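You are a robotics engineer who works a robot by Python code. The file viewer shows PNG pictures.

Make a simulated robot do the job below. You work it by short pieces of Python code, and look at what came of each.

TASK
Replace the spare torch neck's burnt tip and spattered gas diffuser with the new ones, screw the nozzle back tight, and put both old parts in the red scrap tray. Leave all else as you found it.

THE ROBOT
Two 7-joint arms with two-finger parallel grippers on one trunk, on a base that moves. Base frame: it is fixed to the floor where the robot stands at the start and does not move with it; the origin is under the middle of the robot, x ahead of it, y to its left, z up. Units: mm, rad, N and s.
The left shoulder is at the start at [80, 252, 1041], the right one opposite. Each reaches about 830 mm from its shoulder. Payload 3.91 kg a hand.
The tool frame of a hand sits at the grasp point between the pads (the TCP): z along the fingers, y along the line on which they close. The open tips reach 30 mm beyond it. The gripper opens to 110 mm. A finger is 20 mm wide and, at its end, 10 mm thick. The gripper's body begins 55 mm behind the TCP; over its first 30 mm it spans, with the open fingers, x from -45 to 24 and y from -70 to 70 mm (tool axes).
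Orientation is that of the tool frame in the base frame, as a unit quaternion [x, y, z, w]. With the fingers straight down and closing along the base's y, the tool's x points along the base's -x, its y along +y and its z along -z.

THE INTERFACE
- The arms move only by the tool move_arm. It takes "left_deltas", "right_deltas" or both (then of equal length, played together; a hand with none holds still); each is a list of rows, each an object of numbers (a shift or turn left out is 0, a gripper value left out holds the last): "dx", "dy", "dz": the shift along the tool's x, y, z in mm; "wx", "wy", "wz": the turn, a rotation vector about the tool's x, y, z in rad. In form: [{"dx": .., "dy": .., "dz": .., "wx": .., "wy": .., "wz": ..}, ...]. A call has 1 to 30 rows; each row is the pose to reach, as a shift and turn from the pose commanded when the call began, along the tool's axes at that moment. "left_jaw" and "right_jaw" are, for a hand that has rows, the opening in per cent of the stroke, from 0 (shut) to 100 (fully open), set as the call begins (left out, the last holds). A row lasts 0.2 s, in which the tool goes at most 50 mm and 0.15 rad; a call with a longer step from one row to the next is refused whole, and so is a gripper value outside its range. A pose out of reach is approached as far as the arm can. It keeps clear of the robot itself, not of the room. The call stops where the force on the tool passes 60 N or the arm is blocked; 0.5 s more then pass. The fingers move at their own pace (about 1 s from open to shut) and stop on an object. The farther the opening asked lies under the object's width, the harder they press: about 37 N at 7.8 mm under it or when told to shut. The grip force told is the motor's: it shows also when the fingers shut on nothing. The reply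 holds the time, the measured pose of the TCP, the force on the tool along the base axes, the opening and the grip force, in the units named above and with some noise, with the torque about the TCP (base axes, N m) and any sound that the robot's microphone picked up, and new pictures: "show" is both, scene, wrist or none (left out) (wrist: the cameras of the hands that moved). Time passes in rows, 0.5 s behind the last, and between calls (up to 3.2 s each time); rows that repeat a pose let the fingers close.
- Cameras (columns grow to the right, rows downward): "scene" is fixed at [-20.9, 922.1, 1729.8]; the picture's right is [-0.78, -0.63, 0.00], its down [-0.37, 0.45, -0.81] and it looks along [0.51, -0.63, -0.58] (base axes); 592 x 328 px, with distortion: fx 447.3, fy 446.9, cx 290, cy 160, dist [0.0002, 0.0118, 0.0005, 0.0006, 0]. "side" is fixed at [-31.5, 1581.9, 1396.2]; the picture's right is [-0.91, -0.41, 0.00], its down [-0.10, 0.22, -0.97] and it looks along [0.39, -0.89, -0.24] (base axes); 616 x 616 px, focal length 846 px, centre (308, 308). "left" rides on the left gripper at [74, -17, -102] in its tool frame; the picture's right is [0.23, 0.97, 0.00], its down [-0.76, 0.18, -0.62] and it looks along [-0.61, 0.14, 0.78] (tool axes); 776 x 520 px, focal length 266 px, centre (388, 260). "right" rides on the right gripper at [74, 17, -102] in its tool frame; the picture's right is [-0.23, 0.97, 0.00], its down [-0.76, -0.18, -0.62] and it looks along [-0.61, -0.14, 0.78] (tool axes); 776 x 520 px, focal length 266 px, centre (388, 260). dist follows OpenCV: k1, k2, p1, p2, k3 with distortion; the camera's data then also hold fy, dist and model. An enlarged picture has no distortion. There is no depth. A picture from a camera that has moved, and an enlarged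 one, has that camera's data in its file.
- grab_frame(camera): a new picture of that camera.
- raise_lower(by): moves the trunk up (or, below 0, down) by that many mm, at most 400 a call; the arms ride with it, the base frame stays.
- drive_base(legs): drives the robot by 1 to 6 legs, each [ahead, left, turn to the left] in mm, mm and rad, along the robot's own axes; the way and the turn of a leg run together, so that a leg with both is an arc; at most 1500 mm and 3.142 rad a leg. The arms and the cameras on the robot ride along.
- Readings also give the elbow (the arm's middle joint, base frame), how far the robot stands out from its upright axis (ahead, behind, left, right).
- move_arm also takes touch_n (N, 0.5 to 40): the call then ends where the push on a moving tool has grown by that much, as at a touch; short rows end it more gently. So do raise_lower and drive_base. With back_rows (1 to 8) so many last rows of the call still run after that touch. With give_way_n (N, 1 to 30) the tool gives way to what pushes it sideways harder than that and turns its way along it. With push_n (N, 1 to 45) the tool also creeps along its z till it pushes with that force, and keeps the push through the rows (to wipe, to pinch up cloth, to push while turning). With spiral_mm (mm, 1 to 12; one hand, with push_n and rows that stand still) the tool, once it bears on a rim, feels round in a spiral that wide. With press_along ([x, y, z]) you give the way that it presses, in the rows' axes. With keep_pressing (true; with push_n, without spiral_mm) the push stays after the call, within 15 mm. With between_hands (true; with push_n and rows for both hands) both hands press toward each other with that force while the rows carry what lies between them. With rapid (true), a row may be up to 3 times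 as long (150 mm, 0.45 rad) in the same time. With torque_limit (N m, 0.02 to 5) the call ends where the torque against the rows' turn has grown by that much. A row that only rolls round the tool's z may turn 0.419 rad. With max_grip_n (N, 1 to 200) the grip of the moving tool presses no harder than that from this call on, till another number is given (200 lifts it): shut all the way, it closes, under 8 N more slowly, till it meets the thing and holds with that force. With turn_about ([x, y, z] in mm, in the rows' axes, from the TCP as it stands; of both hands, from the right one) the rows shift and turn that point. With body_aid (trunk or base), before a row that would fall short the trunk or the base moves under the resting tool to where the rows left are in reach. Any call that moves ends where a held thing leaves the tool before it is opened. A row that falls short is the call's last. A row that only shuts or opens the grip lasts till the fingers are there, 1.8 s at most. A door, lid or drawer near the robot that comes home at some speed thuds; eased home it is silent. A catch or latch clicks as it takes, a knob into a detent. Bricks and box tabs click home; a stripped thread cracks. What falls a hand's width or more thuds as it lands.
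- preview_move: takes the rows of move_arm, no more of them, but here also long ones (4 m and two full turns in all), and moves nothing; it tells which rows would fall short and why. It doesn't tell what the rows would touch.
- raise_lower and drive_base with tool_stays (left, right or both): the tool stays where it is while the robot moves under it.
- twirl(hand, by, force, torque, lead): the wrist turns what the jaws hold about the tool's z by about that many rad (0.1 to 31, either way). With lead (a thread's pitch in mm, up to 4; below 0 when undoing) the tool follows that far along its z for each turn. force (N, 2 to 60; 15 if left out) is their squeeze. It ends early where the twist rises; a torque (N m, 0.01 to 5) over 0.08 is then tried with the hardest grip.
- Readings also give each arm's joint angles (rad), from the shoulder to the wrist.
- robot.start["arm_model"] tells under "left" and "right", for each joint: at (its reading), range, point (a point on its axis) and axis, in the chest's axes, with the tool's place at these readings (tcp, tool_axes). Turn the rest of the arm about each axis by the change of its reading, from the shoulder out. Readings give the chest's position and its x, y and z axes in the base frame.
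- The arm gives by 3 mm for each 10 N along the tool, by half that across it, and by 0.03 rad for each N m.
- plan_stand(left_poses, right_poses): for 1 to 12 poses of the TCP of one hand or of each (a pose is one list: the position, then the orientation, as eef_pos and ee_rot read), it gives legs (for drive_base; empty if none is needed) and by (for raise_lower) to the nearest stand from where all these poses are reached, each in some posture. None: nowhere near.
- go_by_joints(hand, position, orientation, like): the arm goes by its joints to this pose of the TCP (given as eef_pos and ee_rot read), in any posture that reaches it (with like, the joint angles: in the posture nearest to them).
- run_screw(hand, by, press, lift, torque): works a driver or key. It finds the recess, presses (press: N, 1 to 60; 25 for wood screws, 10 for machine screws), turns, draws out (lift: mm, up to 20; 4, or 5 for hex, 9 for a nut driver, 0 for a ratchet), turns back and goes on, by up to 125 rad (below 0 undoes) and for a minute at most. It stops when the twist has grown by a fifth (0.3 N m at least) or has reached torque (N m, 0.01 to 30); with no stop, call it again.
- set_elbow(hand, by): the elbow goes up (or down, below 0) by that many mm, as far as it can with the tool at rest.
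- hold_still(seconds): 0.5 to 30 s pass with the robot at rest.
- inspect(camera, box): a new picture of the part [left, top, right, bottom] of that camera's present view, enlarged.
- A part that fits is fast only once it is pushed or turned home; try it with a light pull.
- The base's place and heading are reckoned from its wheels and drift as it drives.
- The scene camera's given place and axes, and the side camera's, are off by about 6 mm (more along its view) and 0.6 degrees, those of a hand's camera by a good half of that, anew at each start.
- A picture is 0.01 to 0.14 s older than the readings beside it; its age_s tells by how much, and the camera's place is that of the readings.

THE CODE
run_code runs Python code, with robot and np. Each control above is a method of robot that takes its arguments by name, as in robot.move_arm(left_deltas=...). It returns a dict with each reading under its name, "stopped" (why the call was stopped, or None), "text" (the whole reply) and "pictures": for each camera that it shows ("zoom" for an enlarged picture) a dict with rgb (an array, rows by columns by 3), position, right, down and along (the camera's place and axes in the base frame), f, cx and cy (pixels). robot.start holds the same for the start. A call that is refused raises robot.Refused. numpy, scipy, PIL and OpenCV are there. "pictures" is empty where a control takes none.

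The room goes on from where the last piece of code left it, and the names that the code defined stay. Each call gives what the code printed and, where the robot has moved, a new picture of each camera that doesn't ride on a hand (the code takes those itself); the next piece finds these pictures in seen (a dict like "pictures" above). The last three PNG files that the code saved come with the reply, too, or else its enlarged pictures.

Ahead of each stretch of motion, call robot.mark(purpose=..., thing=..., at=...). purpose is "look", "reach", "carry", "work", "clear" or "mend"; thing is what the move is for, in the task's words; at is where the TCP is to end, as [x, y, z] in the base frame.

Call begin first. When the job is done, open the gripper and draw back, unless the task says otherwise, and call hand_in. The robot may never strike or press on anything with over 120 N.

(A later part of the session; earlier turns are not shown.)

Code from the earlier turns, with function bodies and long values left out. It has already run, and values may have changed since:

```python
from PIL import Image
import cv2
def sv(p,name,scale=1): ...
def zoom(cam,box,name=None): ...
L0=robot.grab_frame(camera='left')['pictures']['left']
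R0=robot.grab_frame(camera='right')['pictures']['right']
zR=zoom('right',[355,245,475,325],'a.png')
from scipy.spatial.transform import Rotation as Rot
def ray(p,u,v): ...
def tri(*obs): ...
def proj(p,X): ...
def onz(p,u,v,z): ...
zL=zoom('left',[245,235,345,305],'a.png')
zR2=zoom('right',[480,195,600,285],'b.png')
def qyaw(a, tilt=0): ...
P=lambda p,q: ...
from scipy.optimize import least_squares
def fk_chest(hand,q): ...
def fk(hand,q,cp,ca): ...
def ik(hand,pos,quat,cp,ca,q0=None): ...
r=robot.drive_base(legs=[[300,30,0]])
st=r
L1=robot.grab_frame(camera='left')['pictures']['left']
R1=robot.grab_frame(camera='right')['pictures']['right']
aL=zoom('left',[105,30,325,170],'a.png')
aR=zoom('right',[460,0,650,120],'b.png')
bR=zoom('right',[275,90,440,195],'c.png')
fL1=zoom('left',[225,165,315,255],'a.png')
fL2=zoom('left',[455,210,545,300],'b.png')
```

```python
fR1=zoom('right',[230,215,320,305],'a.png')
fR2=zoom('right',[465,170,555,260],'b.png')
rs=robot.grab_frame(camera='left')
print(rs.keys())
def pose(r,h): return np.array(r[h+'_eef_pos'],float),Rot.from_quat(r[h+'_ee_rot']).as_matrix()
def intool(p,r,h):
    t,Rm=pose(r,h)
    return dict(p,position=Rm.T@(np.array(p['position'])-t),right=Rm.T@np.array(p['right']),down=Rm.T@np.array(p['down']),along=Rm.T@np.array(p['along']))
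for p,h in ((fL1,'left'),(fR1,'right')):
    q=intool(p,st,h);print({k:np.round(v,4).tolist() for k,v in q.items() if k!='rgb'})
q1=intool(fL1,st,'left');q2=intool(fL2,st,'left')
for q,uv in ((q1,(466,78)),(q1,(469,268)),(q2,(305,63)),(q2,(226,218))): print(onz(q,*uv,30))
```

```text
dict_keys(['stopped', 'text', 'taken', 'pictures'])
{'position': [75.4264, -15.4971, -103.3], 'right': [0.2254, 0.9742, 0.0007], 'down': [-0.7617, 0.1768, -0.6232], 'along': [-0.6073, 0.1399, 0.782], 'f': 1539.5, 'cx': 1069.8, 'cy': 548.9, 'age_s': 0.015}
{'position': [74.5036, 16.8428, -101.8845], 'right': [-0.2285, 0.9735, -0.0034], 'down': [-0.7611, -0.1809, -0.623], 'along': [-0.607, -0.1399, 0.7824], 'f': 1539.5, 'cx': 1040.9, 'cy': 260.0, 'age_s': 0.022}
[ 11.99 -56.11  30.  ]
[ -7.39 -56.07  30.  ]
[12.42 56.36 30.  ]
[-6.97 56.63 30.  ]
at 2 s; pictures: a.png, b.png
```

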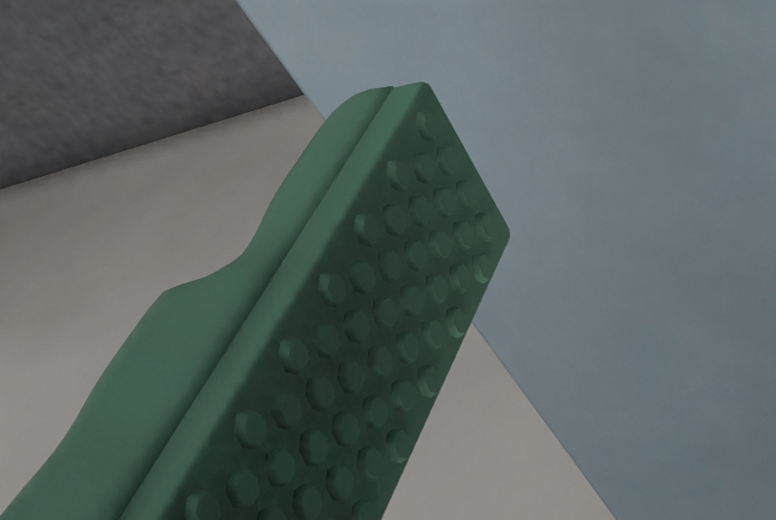

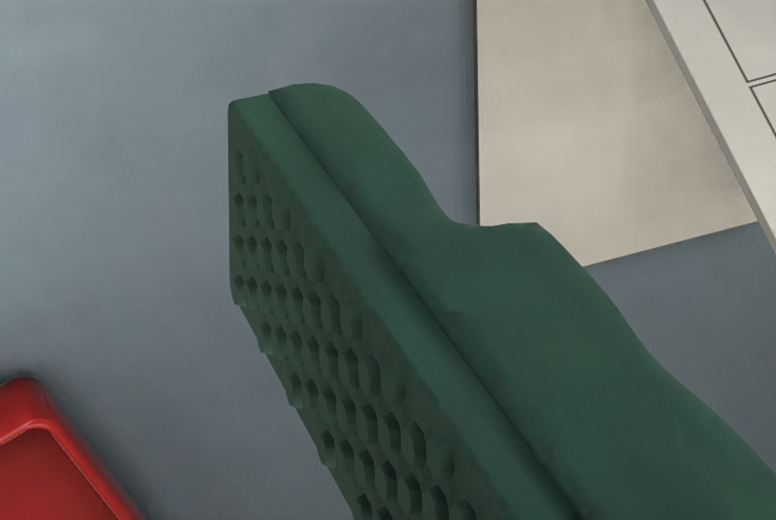

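```python
for c in ('left','right'):
    for i in range(4):
        g=robot.grab_frame(camera=c);p=g['pictures'][c];print(c,np.array(p['position']).tolist(),np.array(p['along']).tolist(),np.array(p['right']).tolist())
print(g['text'],g['taken'])
print(st['left_eef_pos'],st['left_ee_rot'],st['right_eef_pos'],st['right_ee_rot'])
for h in ('left','right'):
    print(fk(h,st[h+'_joint angles'],np.array(st['chest position']),np.array(st['chest axes']))[0])
q1=intool(fR1,st,'right');q2=intool(fR2,st,'right')
for q,uv in ((q1,(427,82)),(q1,(511,235)),(q2,(229,102)),(q2,(231,292))): print(onz(q,*uv,30))
```

```text
left [601.9, 240.3, 1216.1] [0.6062, 0.1448, -0.782] [-0.2332, 0.9724, -0.0007]
left [601.9, 240.3, 1216.1] [0.6062, 0.1448, -0.782] [-0.2332, 0.9724, -0.0007]
left [601.9, 240.3, 1216.1] [0.6062, 0.1448, -0.782] [-0.2332, 0.9724, -0.0007]
left [601.9, 240.3, 1216.1] [0.6062, 0.1448, -0.782] [-0.2332, 0.9724, -0.0007]
right [647.0, -75.4, 1263.6] [0.6063, -0.1378, -0.7833] [0.2227, 0.9749, 0.001]
right [647.0, -75.4, 1263.6] [0.6063, -0.1378, -0.7833] [0.2227, 0.9749, 0.001]
right [647.0, -75.4, 1263.6] [0.6063, -0.1378, -0.7833] [0.2227, 0.9749, 0.001]
right [647.0, -75.4, 1263.6] [0.6063, -0.1378, -0.7833] [0.2227, 0.9749, 0.001]
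taken 
[677.2, 256.4, 1112.8] [-0.004, 1.0, 0.0, 0.0] [721.4, -92.0, 1161.6] [-0.003, 1.0, -0.001, -0.001]
[ 675.69  255.56 1113.7 ]
[ 720.33  -92.81 1161.82]
[  8.56 -61.32  30.  ]
[-11.24 -61.6   30.  ]
[ 7.69 52.16 30.  ]
[-12.42  52.09  30.  ]
at 2 s; pictures: none, as the robot has not moved
```

```python
def camT(p):
    M=np.array([p['right'],p['down'],p['along']],float).T
    U,_,Vt=np.linalg.svd(M);return np.array(p['position'],float),U@Vt
PAIRS={'left':[(robot.start,L0),(st,L1)],'right':[(robot.start,R0),(st,R1)]}
def mount(h):
    ts=[];Rs=[]
    for r,p in PAIRS[h]:
        t,Rm=pose(r,h);c,C=camT(p);ts.append(Rm.T@(c-t));Rs.append(Rm.T@C)
    return np.mean(ts,0),Rot.from_matrix(Rs).mean().as_matrix()
print(mount('left'),mount('right'))
_Rl=np.array([[0.2286,0.9735,0.0],[-0.7617,0.1789,-0.6226],[-0.6061,0.1423,0.7826]]).T
MNT={'left':(np.array([74.3,-16.8,-102.2]),mount('left')[1]),'right':(np.array([74.3,16.8,-102.2]),mount('right')[1])}
def tcp_of(p,h):
    c,C=camT(p);mt,mR=MNT[h];Rm=C@mR.T;return c-Rm@mt,Rm
def cur(h):
    p=robot.grab_frame(camera=h)['pictures'][h];return tcp_of(p,h)
def Ry(yaw,tilt=0): return Rot.from_quat(qyaw(yaw,tilt)).as_matrix()
def rows_for(h,wps,n=None,vmax=40,wmax=0.12,start=None,smooth=True):
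    """wps: list of (pos,R); a rounded path with eased ends"""
    t0,R0_=cur(h) if start is None else start
    Ps=[t0]+[np.array(w[0],float) for w in wps];Rs=[R0_]+[w[1] for w in wps]
    rv=[Rot.from_matrix(R0_.T@Rm).as_rotvec() for Rm in Rs]
    X=np.array([np.r_[p,v] for p,v in zip(Ps,rv)])
    if smooth and len(X)>2:
        for it in range(3):
            Y=[X[0]]
            for i in range(1,len(X)-1):
                for j in (i-1,i+1):
                    L=np.linalg.norm(X[j,:3]-X[i,:3]);a=min(0.3,(25/(2**it))/max(L,1e-6));Y.append(X[i]+a*(X[j]-X[i]))
            Y.append(X[-1]);X=np.array(Y)
    d=np.diff(X,axis=0);c=np.maximum(np.linalg.norm(d[:,:3],axis=1)/vmax,np.linalg.norm(d[:,3:],axis=1)/wmax)+1e-9
    s=np.r_[0,np.cumsum(c)];need=int(np.ceil(s[-1]+1.5))
    N=max(need,2) if n is None else n
    w=np.ones(N)
    if N>=4: w[0]=0.5;w[-1]=0.3;w[-2]=0.7
    u=np.cumsum(w)/w.sum()*s[-1]
    rows=[]
    for ui in u:
        x=np.array([np.interp(ui,s,X[:,k]) for k in range(6)]);dl=R0_.T@(x[:3]-t0)
        rows.append(dict(zip(('dx','dy','dz','wx','wy','wz'),[float(v) for v in np.r_[dl,x[3:]]])))
    return rows
def brief(r,hs=('left','right')):
    print('t',r['clock'],'stopped:',r['stopped'])
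    for h in hs:
        g=robot.grab_frame(camera=h)['pictures'][h];PAIRS[h].append((r,g));t,Rm=tcp_of(g,h)
        print(h,'eef',r[h+'_eef_pos'],'camTCP',t,'yaw %.3f'%np.arctan2(-Rm[1,0],-Rm[0,0]),'z',np.round(Rm[:,2]*1000,1),'F',r[h+'_contact_force'],'T',r[h+'_torque'],'w',r[h+'_gripper_width'],'grip',r[h+'_finger_force'],'q',r[h+'_joint angles'])
    known=('clock','left_','right_','trunk','robot x','stands','chest')
    for l in r['text'].split('\n'):
        if not l.startswith(known): print('  >',l)
def go(left=None,right=None,vmax=40,preview=False,**kw):
    W={h:w for h,w in (('left',left),('right',right)) if w}
    n=max(len(rows_for(h,w,vmax=vmax)) for h,w in W.items())
    a={h+'_deltas':rows_for(h,w,n=n,vmax=vmax) for h,w in W.items()}
    if preview: print(n,robot.preview_move(**a)['text']);return
    r=robot.move_arm(**a,**kw);brief(r,tuple(W));return r
go(left=[([686,86,1072],Ry(0))],right=[([715,-165,1110],Ry(0))],preview=True)
robot.mark(purpose='reach',thing='nozzle',at=[686,86,1072])
r=go(left=[([686,86,1072],Ry(0))],right=[([715,-165,1110],Ry(0))],left_jaw=45,right_jaw=25)
st2=r
L2=robot.grab_frame(camera='left')['pictures']['left']; sv(L2,'a.png',1.5)
R2=robot.grab_frame(camera='right')['pictures']['right']; sv(R2,'b.png',1.5)
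```

```text
(array([  75.03,  -15.83, -103.03]), array([[ 0.23, -0.76, -0.61],
       [ 0.97,  0.18,  0.14],
       [ 0.  , -0.62,  0.78]])) (array([  73.92,   17.5 , -102.  ]), array([[-0.23, -0.76, -0.61],
       [ 0.97, -0.18, -0.14],
       [ 0.  , -0.62,  0.78]]))
6 every row is in reach
t 4.0 stopped: None
left eef [686.5, 85.4, 1072.2] camTCP [ 685.88   85.35 1072.09] yaw 0.001 z [    1.9    -3.  -1000. ] F [-0.6, 0.4, -0.4] T [0.0, 0.0, -0.01] w 49.3 grip 0.1 q [2.578, 0.379, -1.332, 1.894, -1.061, 1.794, -1.525]
right eef [712.9, -165.7, 1110.7] camTCP [ 713.67 -164.07 1111.65] yaw 0.007 z [    4.6    -0.5 -1000. ] F [0.4, 0.7, -0.8] T [-0.04, 0.01, -0.04] w 27.2 grip 0.2 q [2.602, 0.756, -1.283, 1.908, -1.025, 1.988, -1.822]
  > left joints allow a turn about the tool's z of: [1.571, -4.712]
  > right joints allow a turn about the tool's z of: [4.887, -1.047]
at 4 s; pictures: scene, side, a.png, b.png
```

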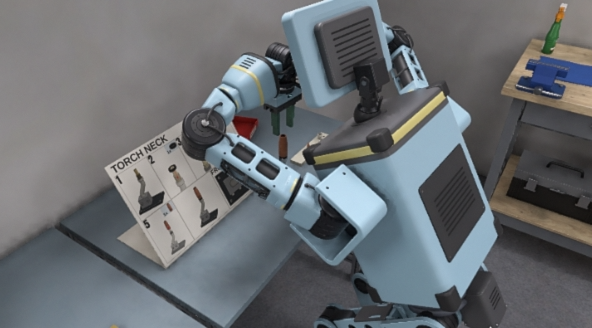

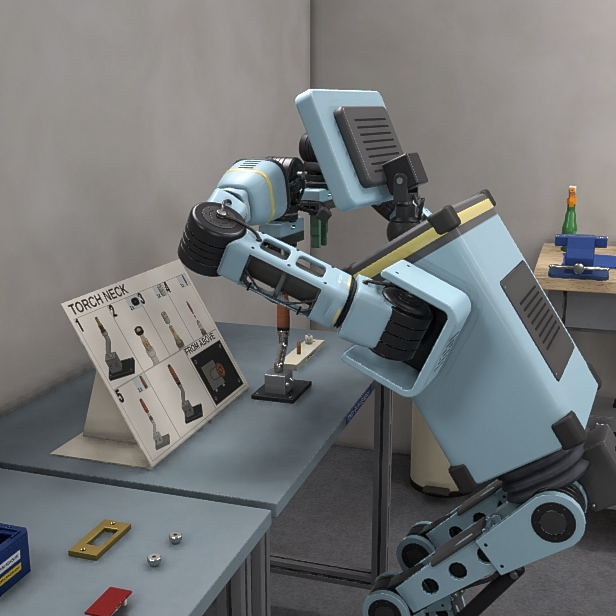

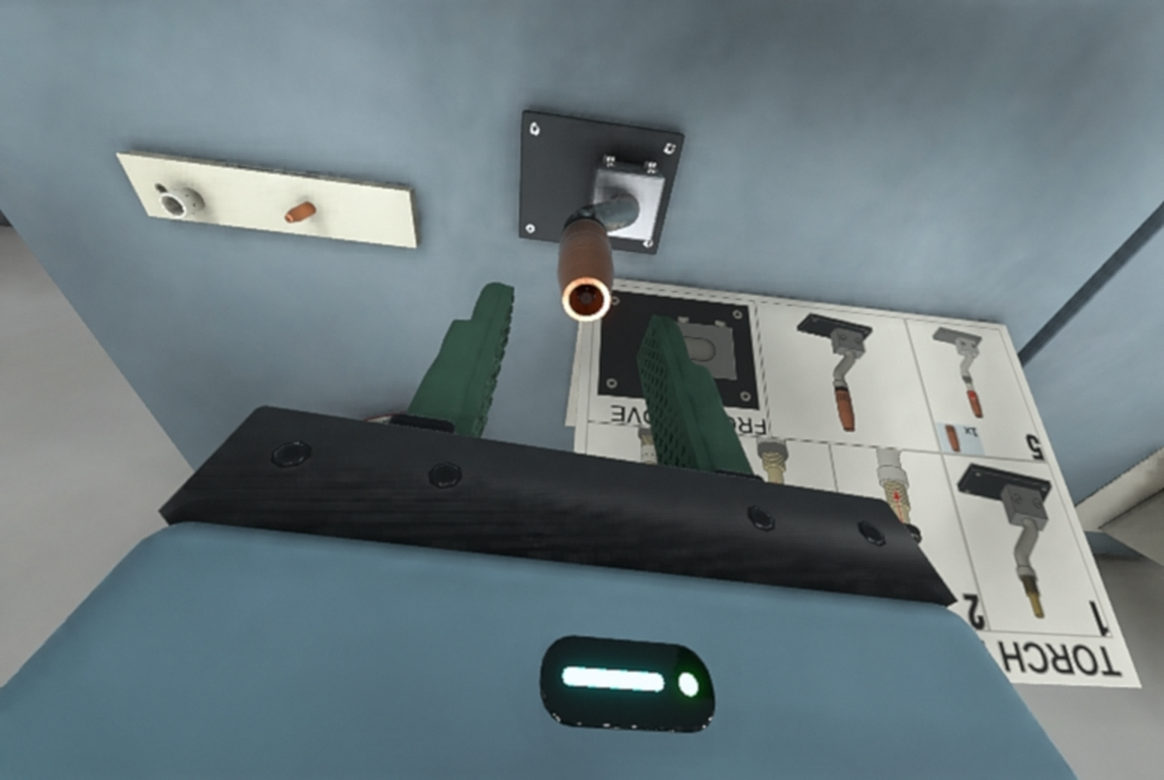

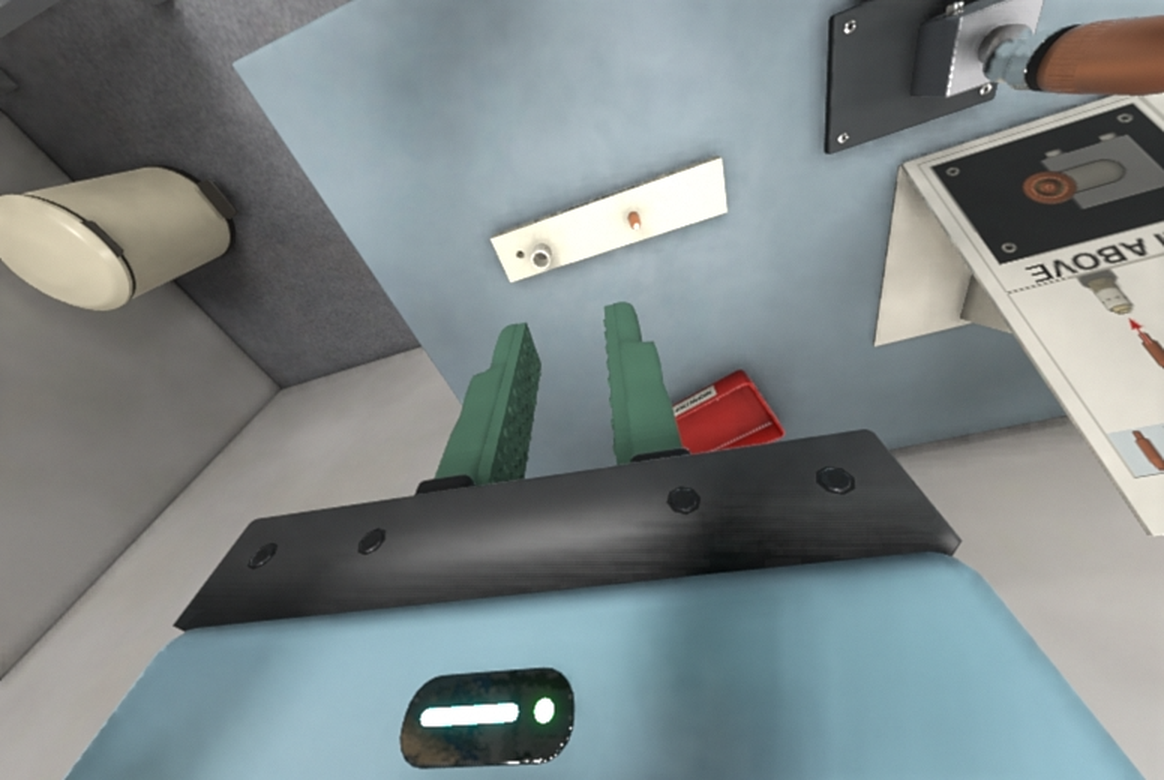

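```python
cL=zoom('left',[310,65,480,255],'a.png')
dL=zoom('left',[70,80,290,180],'b.png')
cR=zoom('right',[315,90,495,200],'c.png')
```

```text
at 4 s; pictures: a.png, b.png, c.png
```

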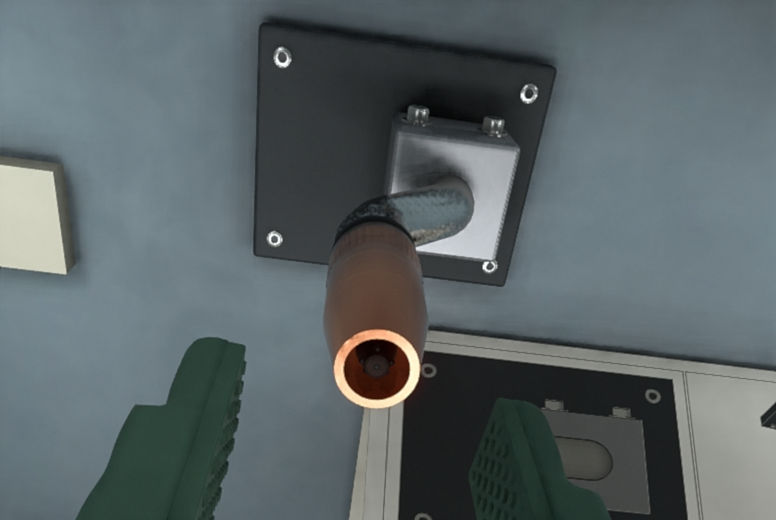

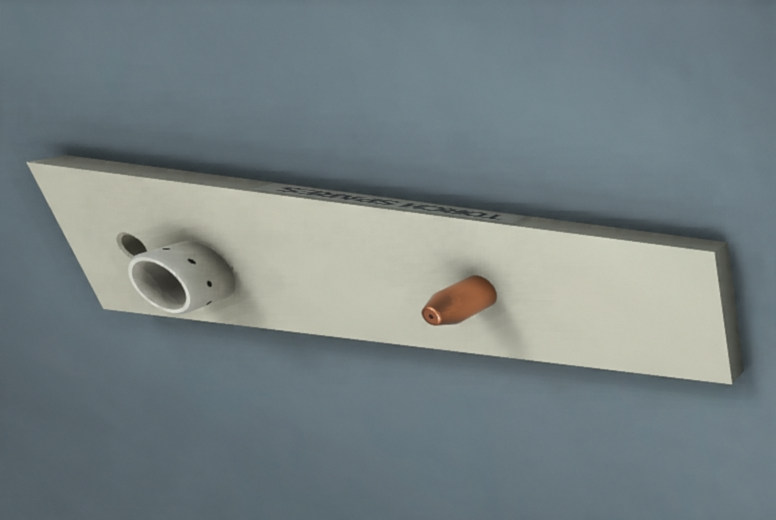

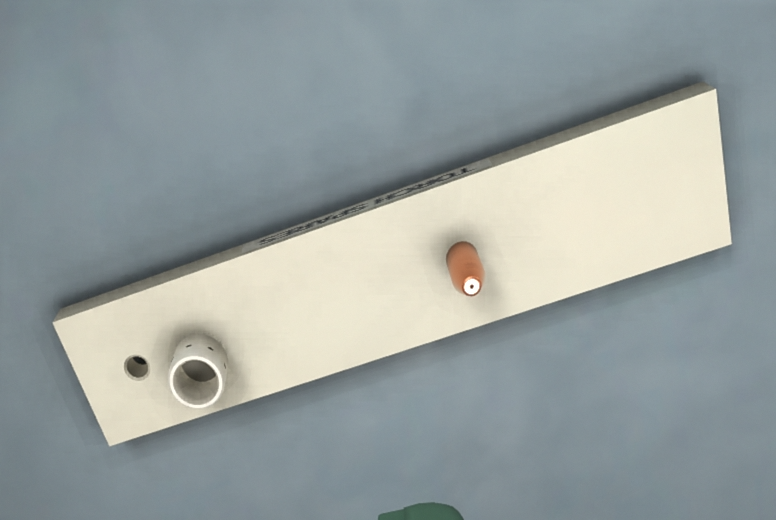

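```python
eL=zoom('left',[320,165,460,255],'a.png')
dR=zoom('right',[540,0,720,120],'b.png')
eR=zoom('right',[315,185,440,270],'c.png')
```

```text
at 4 s; pictures: a.png, b.png, c.png
```

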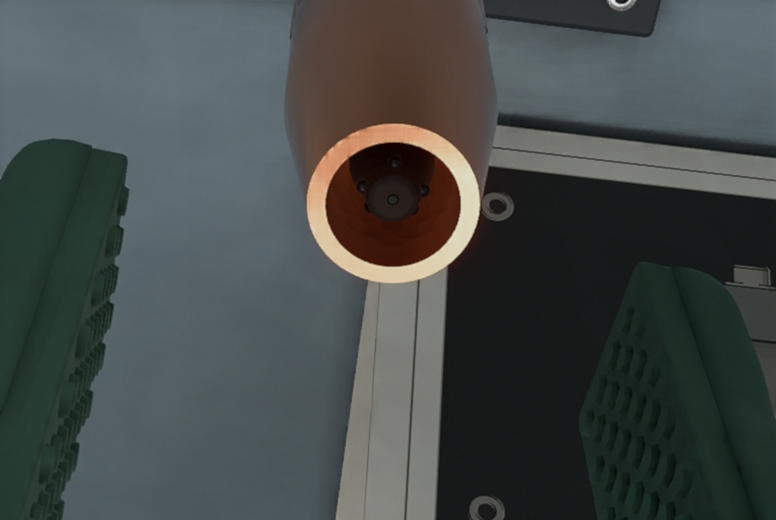

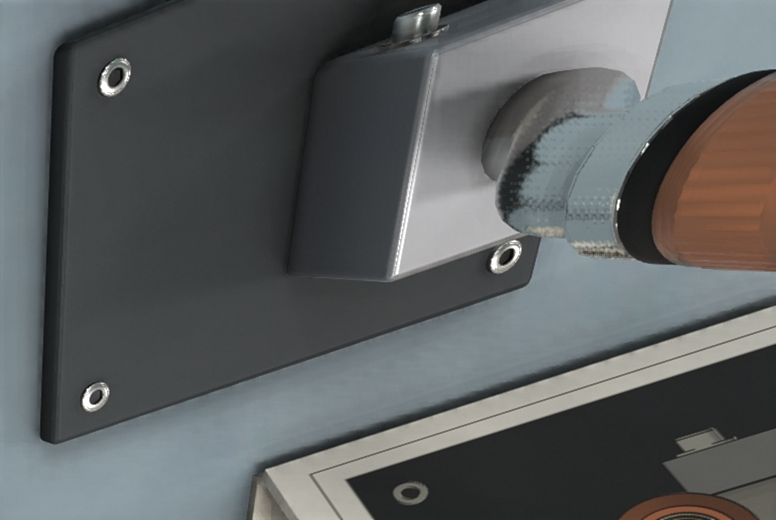

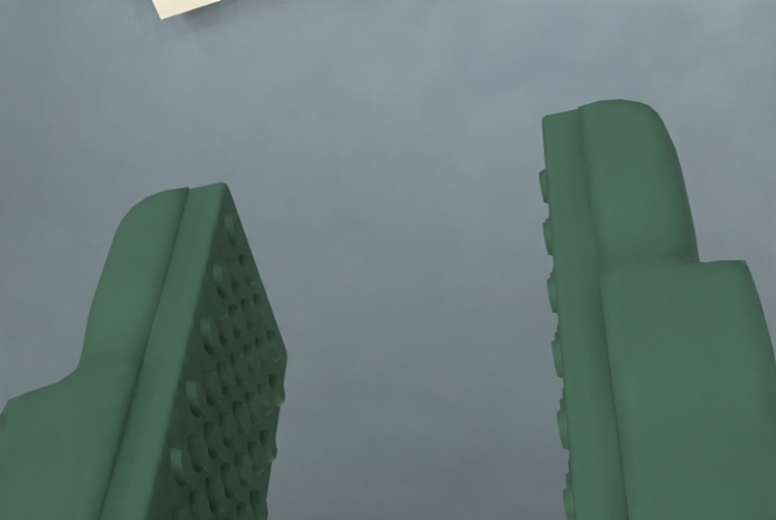

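```python
OBS=[] # (hand, stand, picture, name, u, v)
def add(h,s,p,**kw):
    for k,uv in kw.items(): OBS.append((h,s,p,k,uv[0],uv[1]))
add('left',0,zL,sNL=(532,219),sNR=(123,182),sFL=(544,415))
add('right',0,zR2,sNL=(500,124))
add('right',0,zR,ntip=(444,301),ndif=(191,349),hole=(130,312),bNL=(662,132),bFL=(683,229),bFR=(101,366),bNR=(55,283))
add('left',1,aL,rim=(107,369),otip=(115,370),sNR=(367,88),sFR=(422,327),sNL=(684,138),sFL=(699,366),bNL=(120,234))
add('right',1,aR,rim=(653,225),otip=(646,227),sNR=(90,132),sFR=(112,390),pR=(375,469),pL=(758,343))
add('left',1,aL,pR=(643,500))
add('right',1,bR,ntip=(442,283),ndif=(195,376),hole=(145,363),bNL=(672,94),bFL=(706,243),bFR=(126,442),bNR=(59,320))
add('left',1,cL,sNR=(282,57),sNL=(529,93),sFR=(274,239),sFL=(489,266),pL=(653,396))
add('left',1,eL,rim=(393.5,203),otip=(393,200),pR=(498,206))
add('left',1,dL,ntip=(431,316),ndif=(159,284),bNL=(715,252),bFL=(732,384),bFR=(104,308),bNR=(26,162))
add('right',1,cR,ntip=(471.5,286.5),ndif=(197,381.5),hole=(137,367),bNL=(717,88),bFL=(732,244),bFR=(110,446),bNR=(53,322))
add('right',1,dR,sNR=(115,76),sFR=(95,397),sFL=(505,257),pR=(410,492))
FING=[('left',fL1,1,-1,110,466,78),('left',fL1,-1,-1,110,469,268),('left',fL2,1,1,110,305,63),('left',fL2,-1,1,110,226,218),
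('left',eL,1,-1,49.4,128,155),('left',eL,1,1,49.4,639,262),('left',eL,-1,1,49.4,579,420),
('right',fR1,1,-1,110,427,82),('right',fR1,-1,-1,110,511,235),('right',fR2,1,1,110,229,102),('right',fR2,-1,1,110,231,292),
('right',eR,1,-1,27.4,225,182),('right',eR,-1,-1,27.4,287,356),('right',eR,1,1,27.4,542,117)]
CORR={'left':np.zeros(6),'right':np.zeros(6)};LM={}
def bundle(verbose=True,sp=0.35,sr=0.0015):
    global LM
    names=sorted({o[3] for o in OBS});key=lambda o:(o[0],)+tuple(np.round(o[2]['position'],1))
    views=sorted({key(o) for o in OBS});vi={v:i for i,v in enumerate(views)};ni={n:i for i,n in enumerate(names)}
    X0=np.array([tri(*[(o[2],o[4],o[5]) for o in OBS if o[3]==n])[0] for n in names])
    nb=12+3+2;nv=6*len(views)
    pre=[(o[0],o[1],camT(o[2]),vi[key(o)],ni[o[3]],np.array([(o[4]-o[2]['cx'])/o[2]['f'],(o[5]-o[2]['cy'])/o[2]['f']])) for o in OBS]
    def f(x):
        co={'left':x[:6],'right':x[6:12]};cR_={h:Rot.from_rotvec(co[h][3:]).as_matrix() for h in co}
        dr=x[12:15];V=x[nb:nb+nv].reshape(-1,6);VR=Rot.from_rotvec(V[:,3:]).as_matrix();X=x[nb+nv:].reshape(-1,3);e=[]
        Rd=Rot.from_rotvec([0,0,dr[2]]).as_matrix()
        for h,s,(c,C),v,n,uv in pre:
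            c2=c+C@co[h][:3]+V[v,:3];C2=VR[v]@C@cR_[h]
            if s==0: c2=Rd@c2+[dr[0],dr[1],0];C2=Rd@C2
            d=C2.T@(X[n]-c2);e+=list((d[:2]/d[2]-uv)/0.0008)
        for h,p,sx,sy,w,u,v in FING:
            mt,mR=MNT[h];Xf=np.array([sx*(9.8+x[15]),sy*(w/2+1+x[16]),30])
            d=(mR@cR_[h]).T@(Xf-mt-mR@co[h][:3]);e+=list((d[:2]/d[2]-[(u-p['cx'])/p['f'],(v-p['cy'])/p['f']])/0.0013)
        for h in co: e+=list(co[h][:3]/3)+list(co[h][3:]/0.006)
        e+=[dr[0]/8,dr[1]/8,dr[2]/0.01,x[15]/0.5,x[16]/0.7]
        return np.r_[e,(V[:,:3]/sp).ravel(),(V[:,3:]/sr).ravel()]
    s=least_squares(f,np.r_[np.zeros(nb+nv),X0.ravel()],x_scale='jac');x=s.x
    CORR['left']=x[:6];CORR['right']=x[6:12];LM=dict(zip(names,x[nb+nv:].reshape(-1,3)))
    sd=np.sqrt(np.diag(np.linalg.inv(s.jac.T@s.jac)))
    if verbose:
        print('cost',2*s.cost,'n',len(s.fun)-len(x))
        for h in CORR: print(h,CORR[h][:3],CORR[h][3:]*1000)
        print('drift',x[12:14],x[14]*1000,'finger',x[15:17])
        for n in names: print(n,LM[n],sd[nb+nv+3*ni[n]:][:3])
        for v,V in zip(views,x[nb:nb+nv].reshape(-1,6)): print(v[0],np.array(v[1:]),V[:3],V[3:]*1000)
        e=s.fun[:2*len(OBS)].reshape(-1,2)
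        print('big',[(o[0],o[3],np.round(k,1).tolist()) for o,k in zip(OBS,e) if np.abs(k).max()>2]);print('fing',s.fun[2*len(OBS):][:2*len(FING)])
def fix(p,h):
    c,C=camT(p);C2=C@Rot.from_rotvec(CORR[h][3:]).as_matrix()
    return dict(p,position=c+C@CORR[h][:3],right=C2[:,0],down=C2[:,1],along=C2[:,2])
def fixtool(p,h):
    mt,mR=MNT[h];C2=mR@Rot.from_rotvec(CORR[h][3:]).as_matrix()
    return dict(p,position=mt+mR@CORR[h][:3],right=C2[:,0],down=C2[:,1],along=C2[:,2])
bundle()
```

```text
cost 38.497437480385514 n 97
left [0.14 1.22 1.58] [-2.91  1.69  4.32]
right [ 5.   -2.    1.32] [ 4.88 -1.57 -6.83]
drift [3.53 1.28] -1.2124045139292188 finger [-0.12 -0.24]
bFL [760.81 -40.29 833.02] [0.81 0.56 1.27]
bFR [ 781.96 -249.4   833.15] [1.   0.96 1.63]
bNL [716.8  -44.52 832.88] [0.74 0.54 1.23]
bNR [ 737.98 -253.65  833.63] [0.89 0.93 1.6 ]
hole [ 757.66 -231.77  833.22] [0.98 0.89 1.82]
ndif [ 759.68 -209.88  853.77] [0.86 0.77 1.43]
ntip [ 746.84 -122.29  862.95] [0.75 0.57 1.21]
otip [ 685.31   88.15 1021.84] [0.4  0.33 0.61]
pL [753.77 250.08 842.96] [1.07 1.42 2.3 ]
pR [764.88 135.21 844.11] [0.79 0.57 1.24]
rim [ 684.86   88.05 1023.54] [0.4  0.33 0.61]
sFL [714.29 151.42 829.7 ] [0.76 0.56 1.28]
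sFR [724.32  51.64 829.98] [0.74 0.54 1.2 ]
sNL [644.13 144.29 830.17] [0.67 0.55 1.2 ]
sNR [654.39  44.56 830.29] [0.68 0.51 1.16]
left [ 296.9  205.1 1216. ] [-0.02 -0.08  0.01] [-0.58  0.15 -0.55]
left [ 601.9  240.3 1216.1] [-0.17 -0.06 -0.06] [-1.45 -0.    0.28]
left [ 611.4   68.8 1174.2] [ 0.39  0.07 -0.03] [ 2.33 -0.6  -0.51]
right [ 339.7 -109.5 1264.4] [0.02 0.08 0.07] [ 0.72 -0.69  0.35]
right [ 638.8 -147.7 1213.5] [ 0.02 -0.1  -0.52] [-1.05  0.84 -0.38]
right [ 647.   -75.4 1263.6] [-0.25  0.09  0.53] [-0.13  0.48  0.65]
big []
fing [-0.05 -0.07 -0.03  0.84  0.85 -0.   -0.53  0.18 -0.13 -0.3  -0.04 -0.24  0.09 -0.51 -0.1  -0.3   0.09 -0.51 -0.28  0.57 -0.24 -0.55  0.21  0.32
 -0.06  0.32  0.46  0.2 ]
at 4 s; pictures: none, as the robot has not moved
```

```python
def overlay(p,circles,name,pts=(),scale=1.5):
    im=cv2.resize(np.ascontiguousarray(p['rgb']).astype(np.uint8),None,fx=scale,fy=scale,interpolation=cv2.INTER_CUBIC)
    for c,rad in circles:
        for a in np.linspace(0,2*np.pi,48,endpoint=False):
            u=(proj(p,np.array(c)+rad*np.array([np.cos(a),np.sin(a),0])))*scale+(scale-1)/2
            cv2.circle(im,(int(round(u[0])),int(round(u[1]))),1,(0,255,0),-1)
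    for X in pts:
        u=proj(p,X)*scale+(scale-1)/2;cv2.drawMarker(im,(int(round(u[0])),int(round(u[1]))),(0,255,255),cv2.MARKER_CROSS,10,1)
    Image.fromarray(im).save(name)
AX=np.array([685.0,88.1])
C=[([*AX,1023.5],10),([*AX,997],13),([*AX,955],13),([*AX,948],13)]
overlay(fix(aL,'left'),C,'a.png');overlay(fix(cL,'left'),C,'b.png');overlay(fix(dR,'right'),C,'c.png')
```

```text
at 4 s; pictures: a.png, b.png, c.png
```

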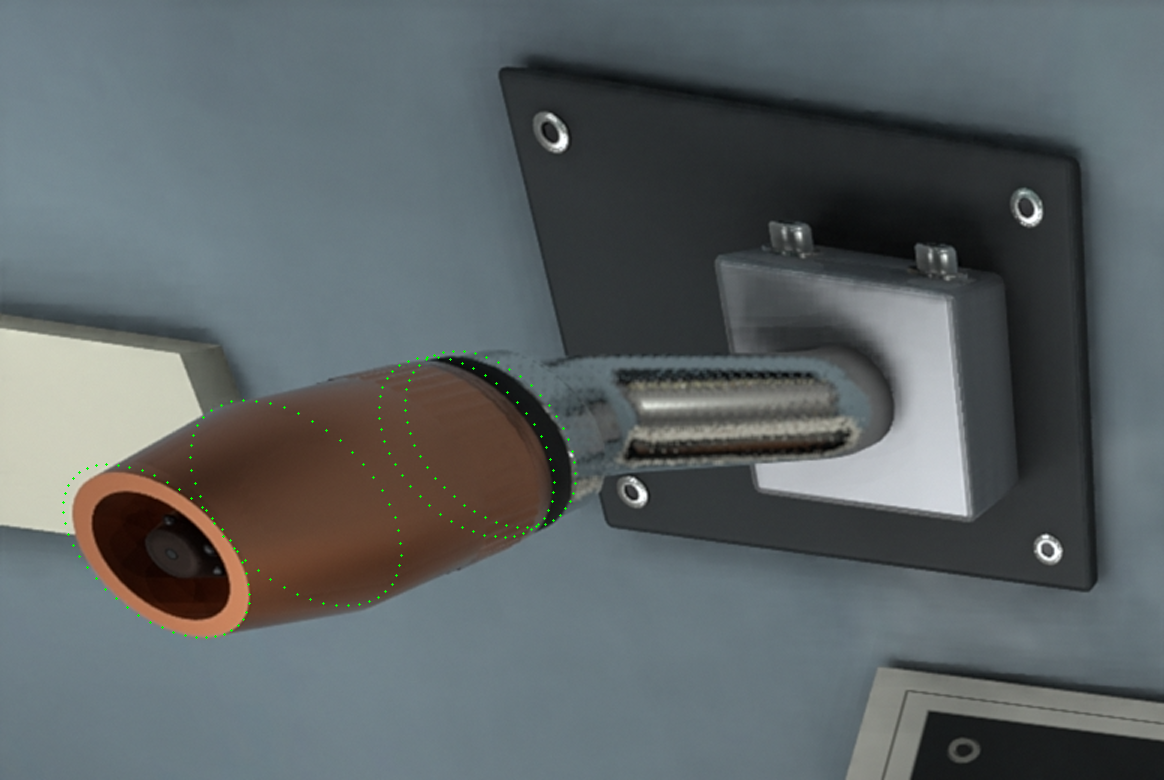

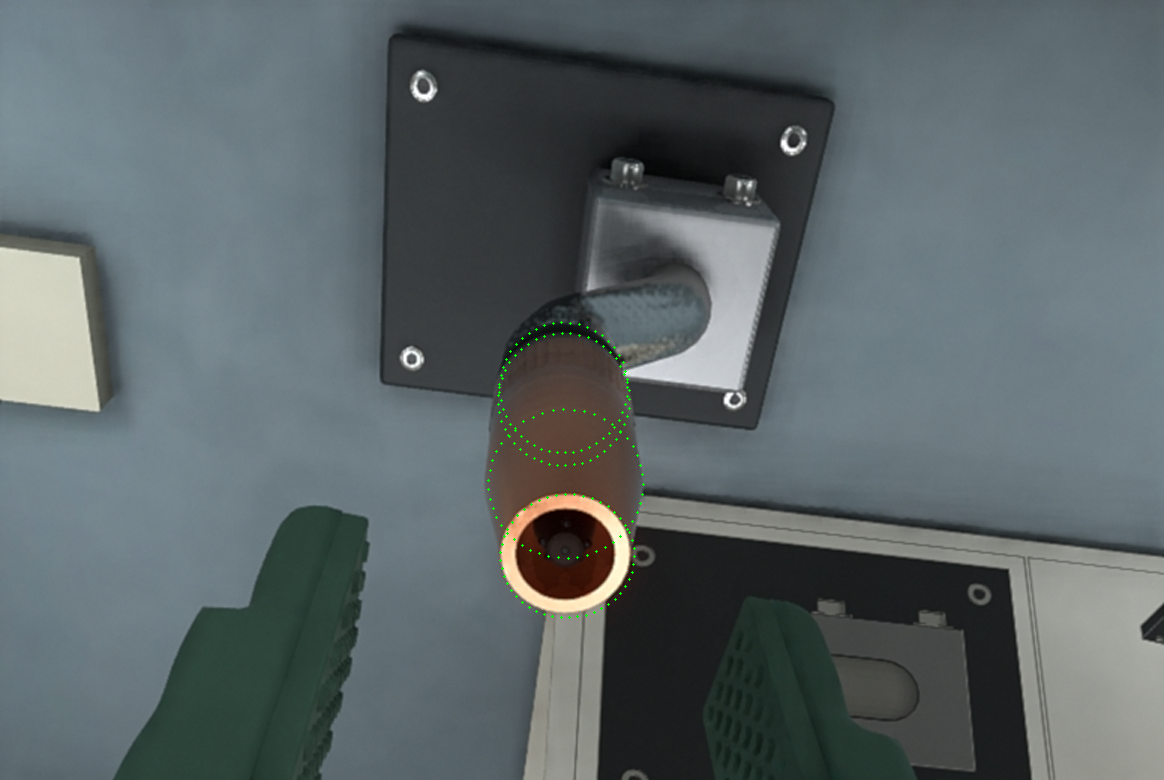

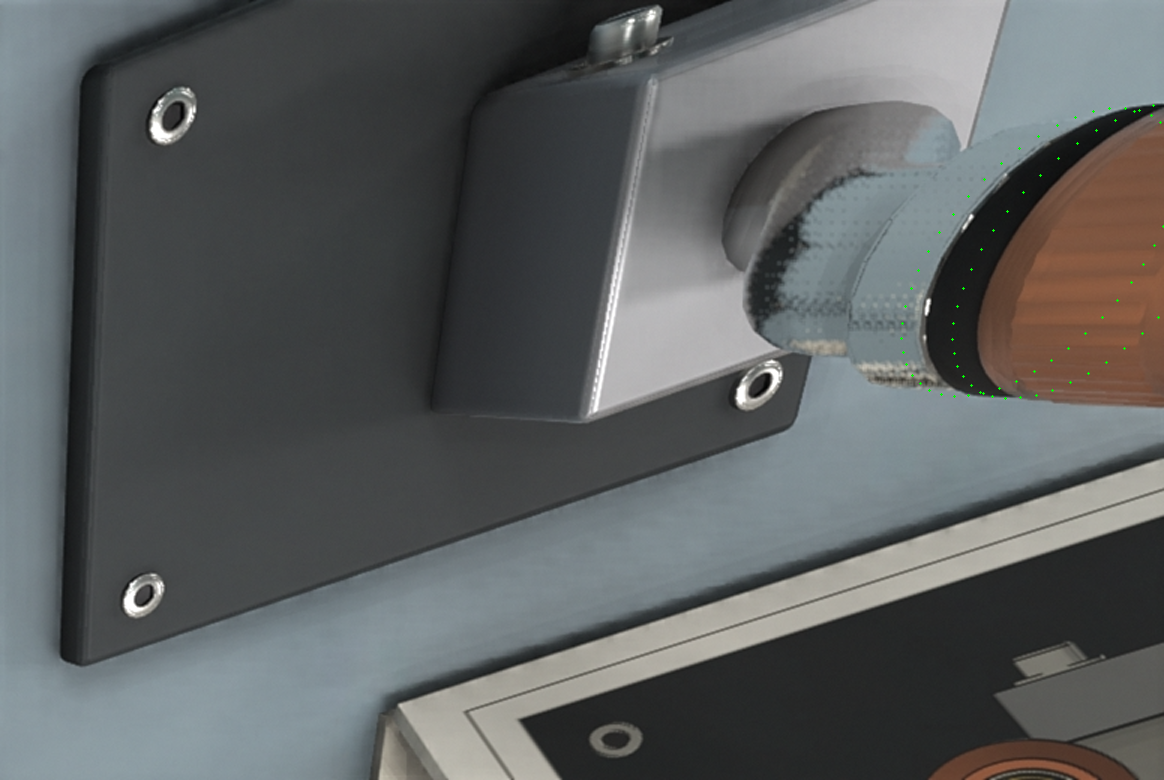

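```python
robot.mark(purpose='reach',thing='nozzle',at=[685,88,991])
r=go(left=[([685.1,88.1,991],Ry(0))],vmax=25,left_jaw=34)
gL=zoom('left',[300,130,480,330],'a.png')
overlay(fix(gL,'left'),[([*AX,1023.5],9.7),([*AX,997],13),([*AX,956],13)],'a.png')
overlay(fixtool(gL,'left'),[([0,0,-32.5],9.7),([0,0,35],13)],'b.png')
z=zoom('side',[245,260,325,360],'c.png')
```

```text
t 5.5 stopped: None
left eef [684.0, 88.0, 992.8] camTCP [684.55  88.79 992.06] yaw -0.000 z [   -4.4     4.9 -1000. ] F [-0.2, 0.1, -0.1] T [0.01, 0.01, -0.02] w 37.3 grip 0.1 q [2.452, 0.414, -1.424, 2.044, -1.199, 1.681, -1.478]
  > left joints allow a turn about the tool's z of: [1.571, -4.712]
at 5 s; pictures: scene, side, a.png, b.png, c.png
```

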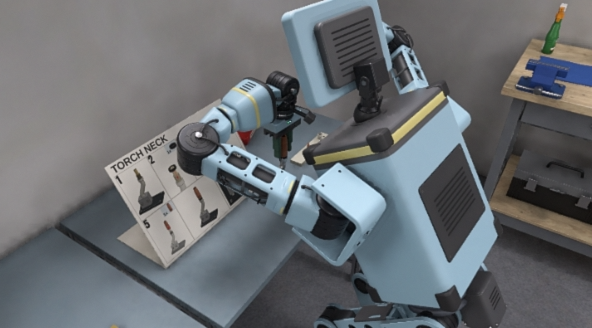

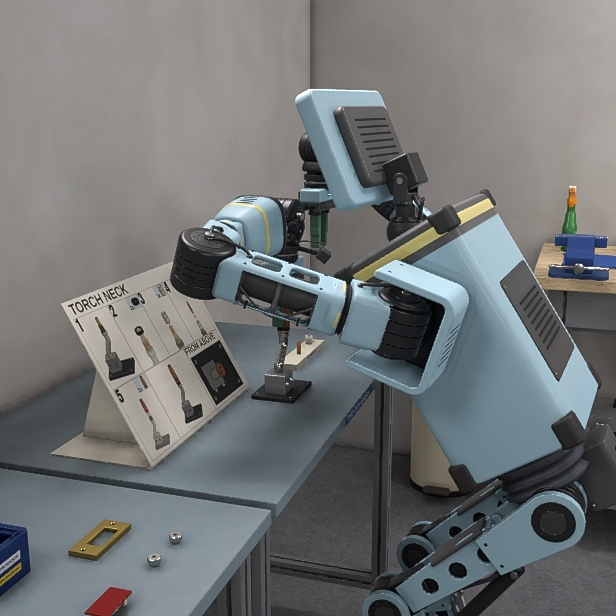

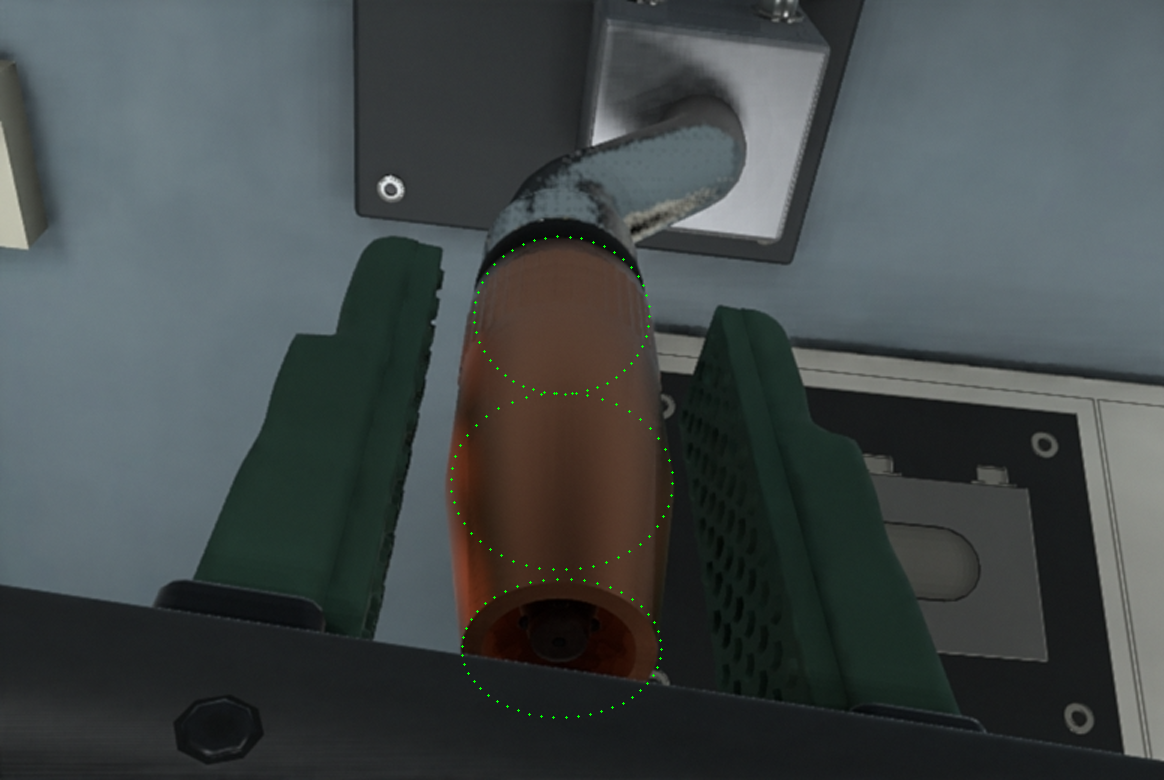

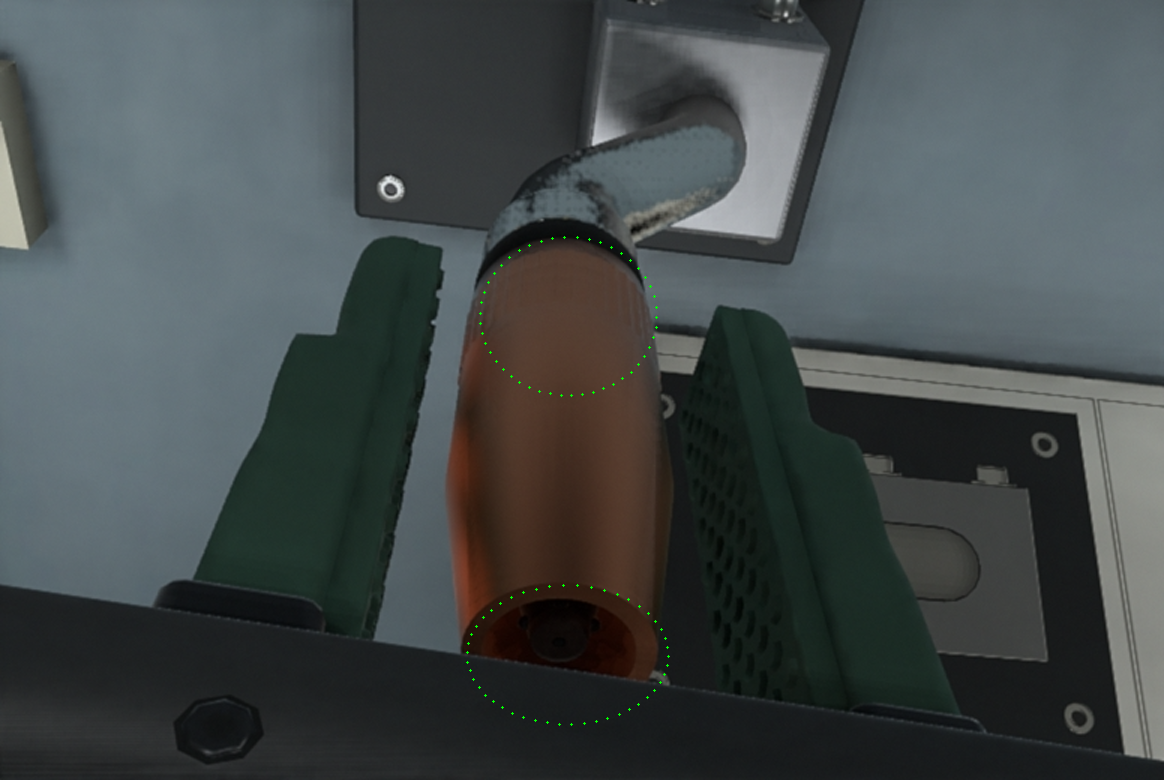

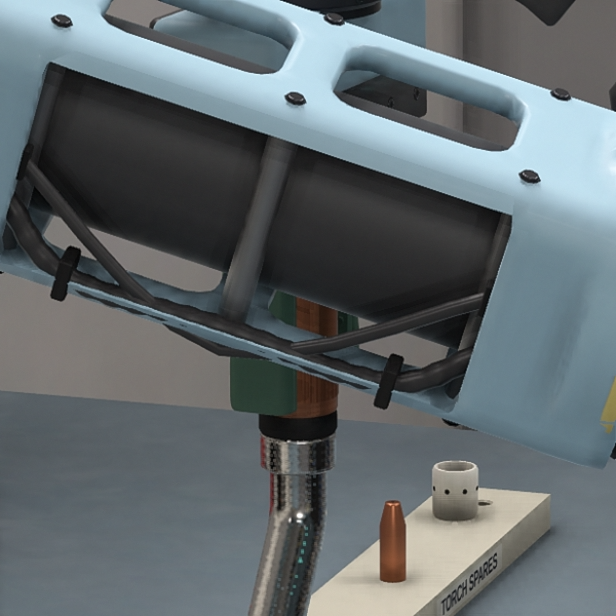

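```python
Lx=robot.grab_frame(camera='left')['pictures']['left']; sv(Lx,'a.png',1.5)
sv(zoom('right',[690,165,776,330]),'b.png')
```

```text
at 5 s; pictures: a.png, b.png
```

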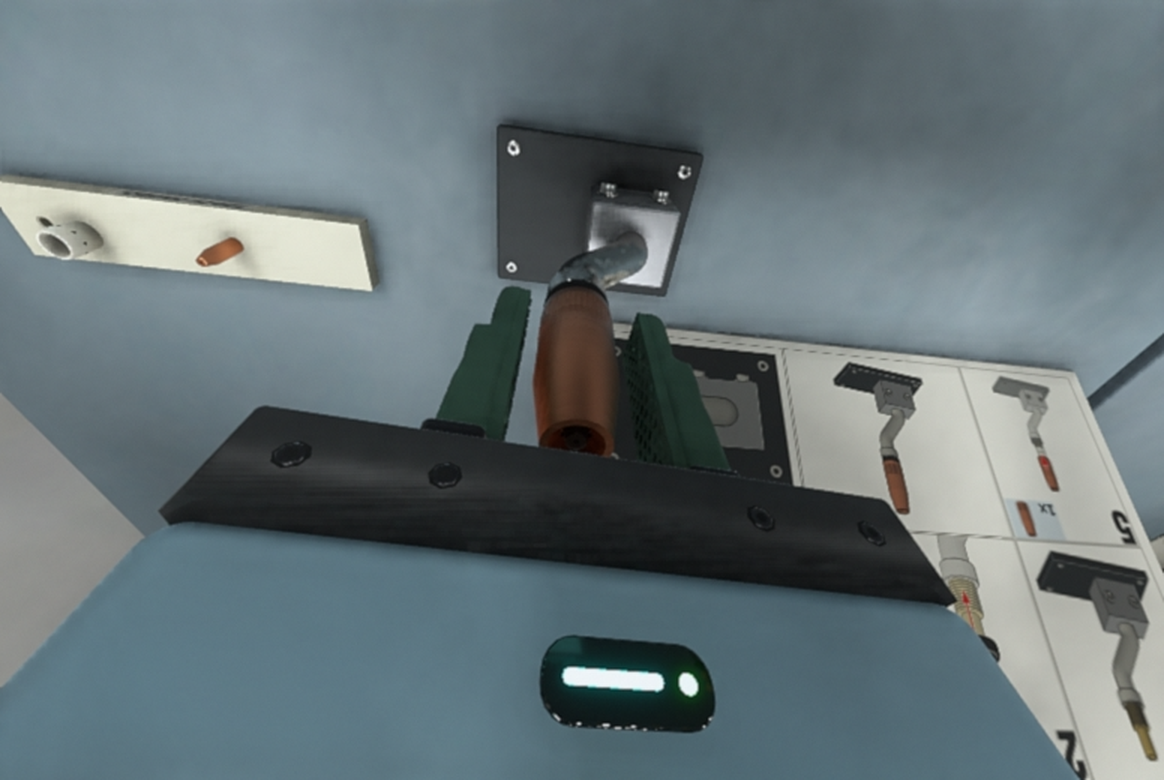

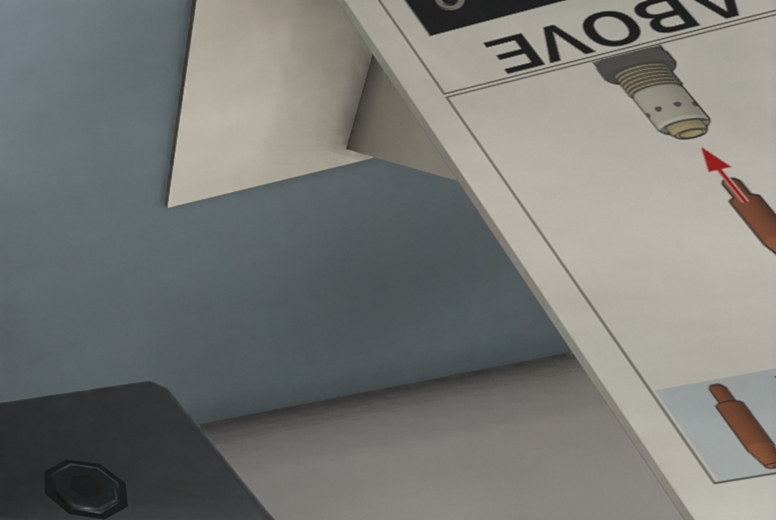

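```python
robot.mark(purpose='reach',thing='nozzle',at=[685,88,992])
row=dict(dx=-0.3,dy=-0.9)
r=robot.move_arm(left_deltas=[row]*3,left_jaw=0,max_grip_n=30);brief(r,('left',))
gL1=zoom('left',[300,130,480,330])
overlay(fixtool(gL1,'left'),[([0,0,-31.5],9.7),([0,0,36],13)],'a.png')
```

```text
t 6.6 stopped: None
left eef [684.2, 87.8, 991.5] camTCP [685.78  88.36 991.53] yaw 0.001 z [   -2.9     2.6 -1000. ] F [-0.3, -0.1, -0.2] T [-0.02, 0.01, 0.08] w 26.1 grip 29.0 q [2.452, 0.412, -1.424, 2.042, -1.201, 1.679, -1.478]
  > left joints allow a turn about the tool's z of: [1.571, -4.712]
at 7 s; pictures: scene, side, a.png
```

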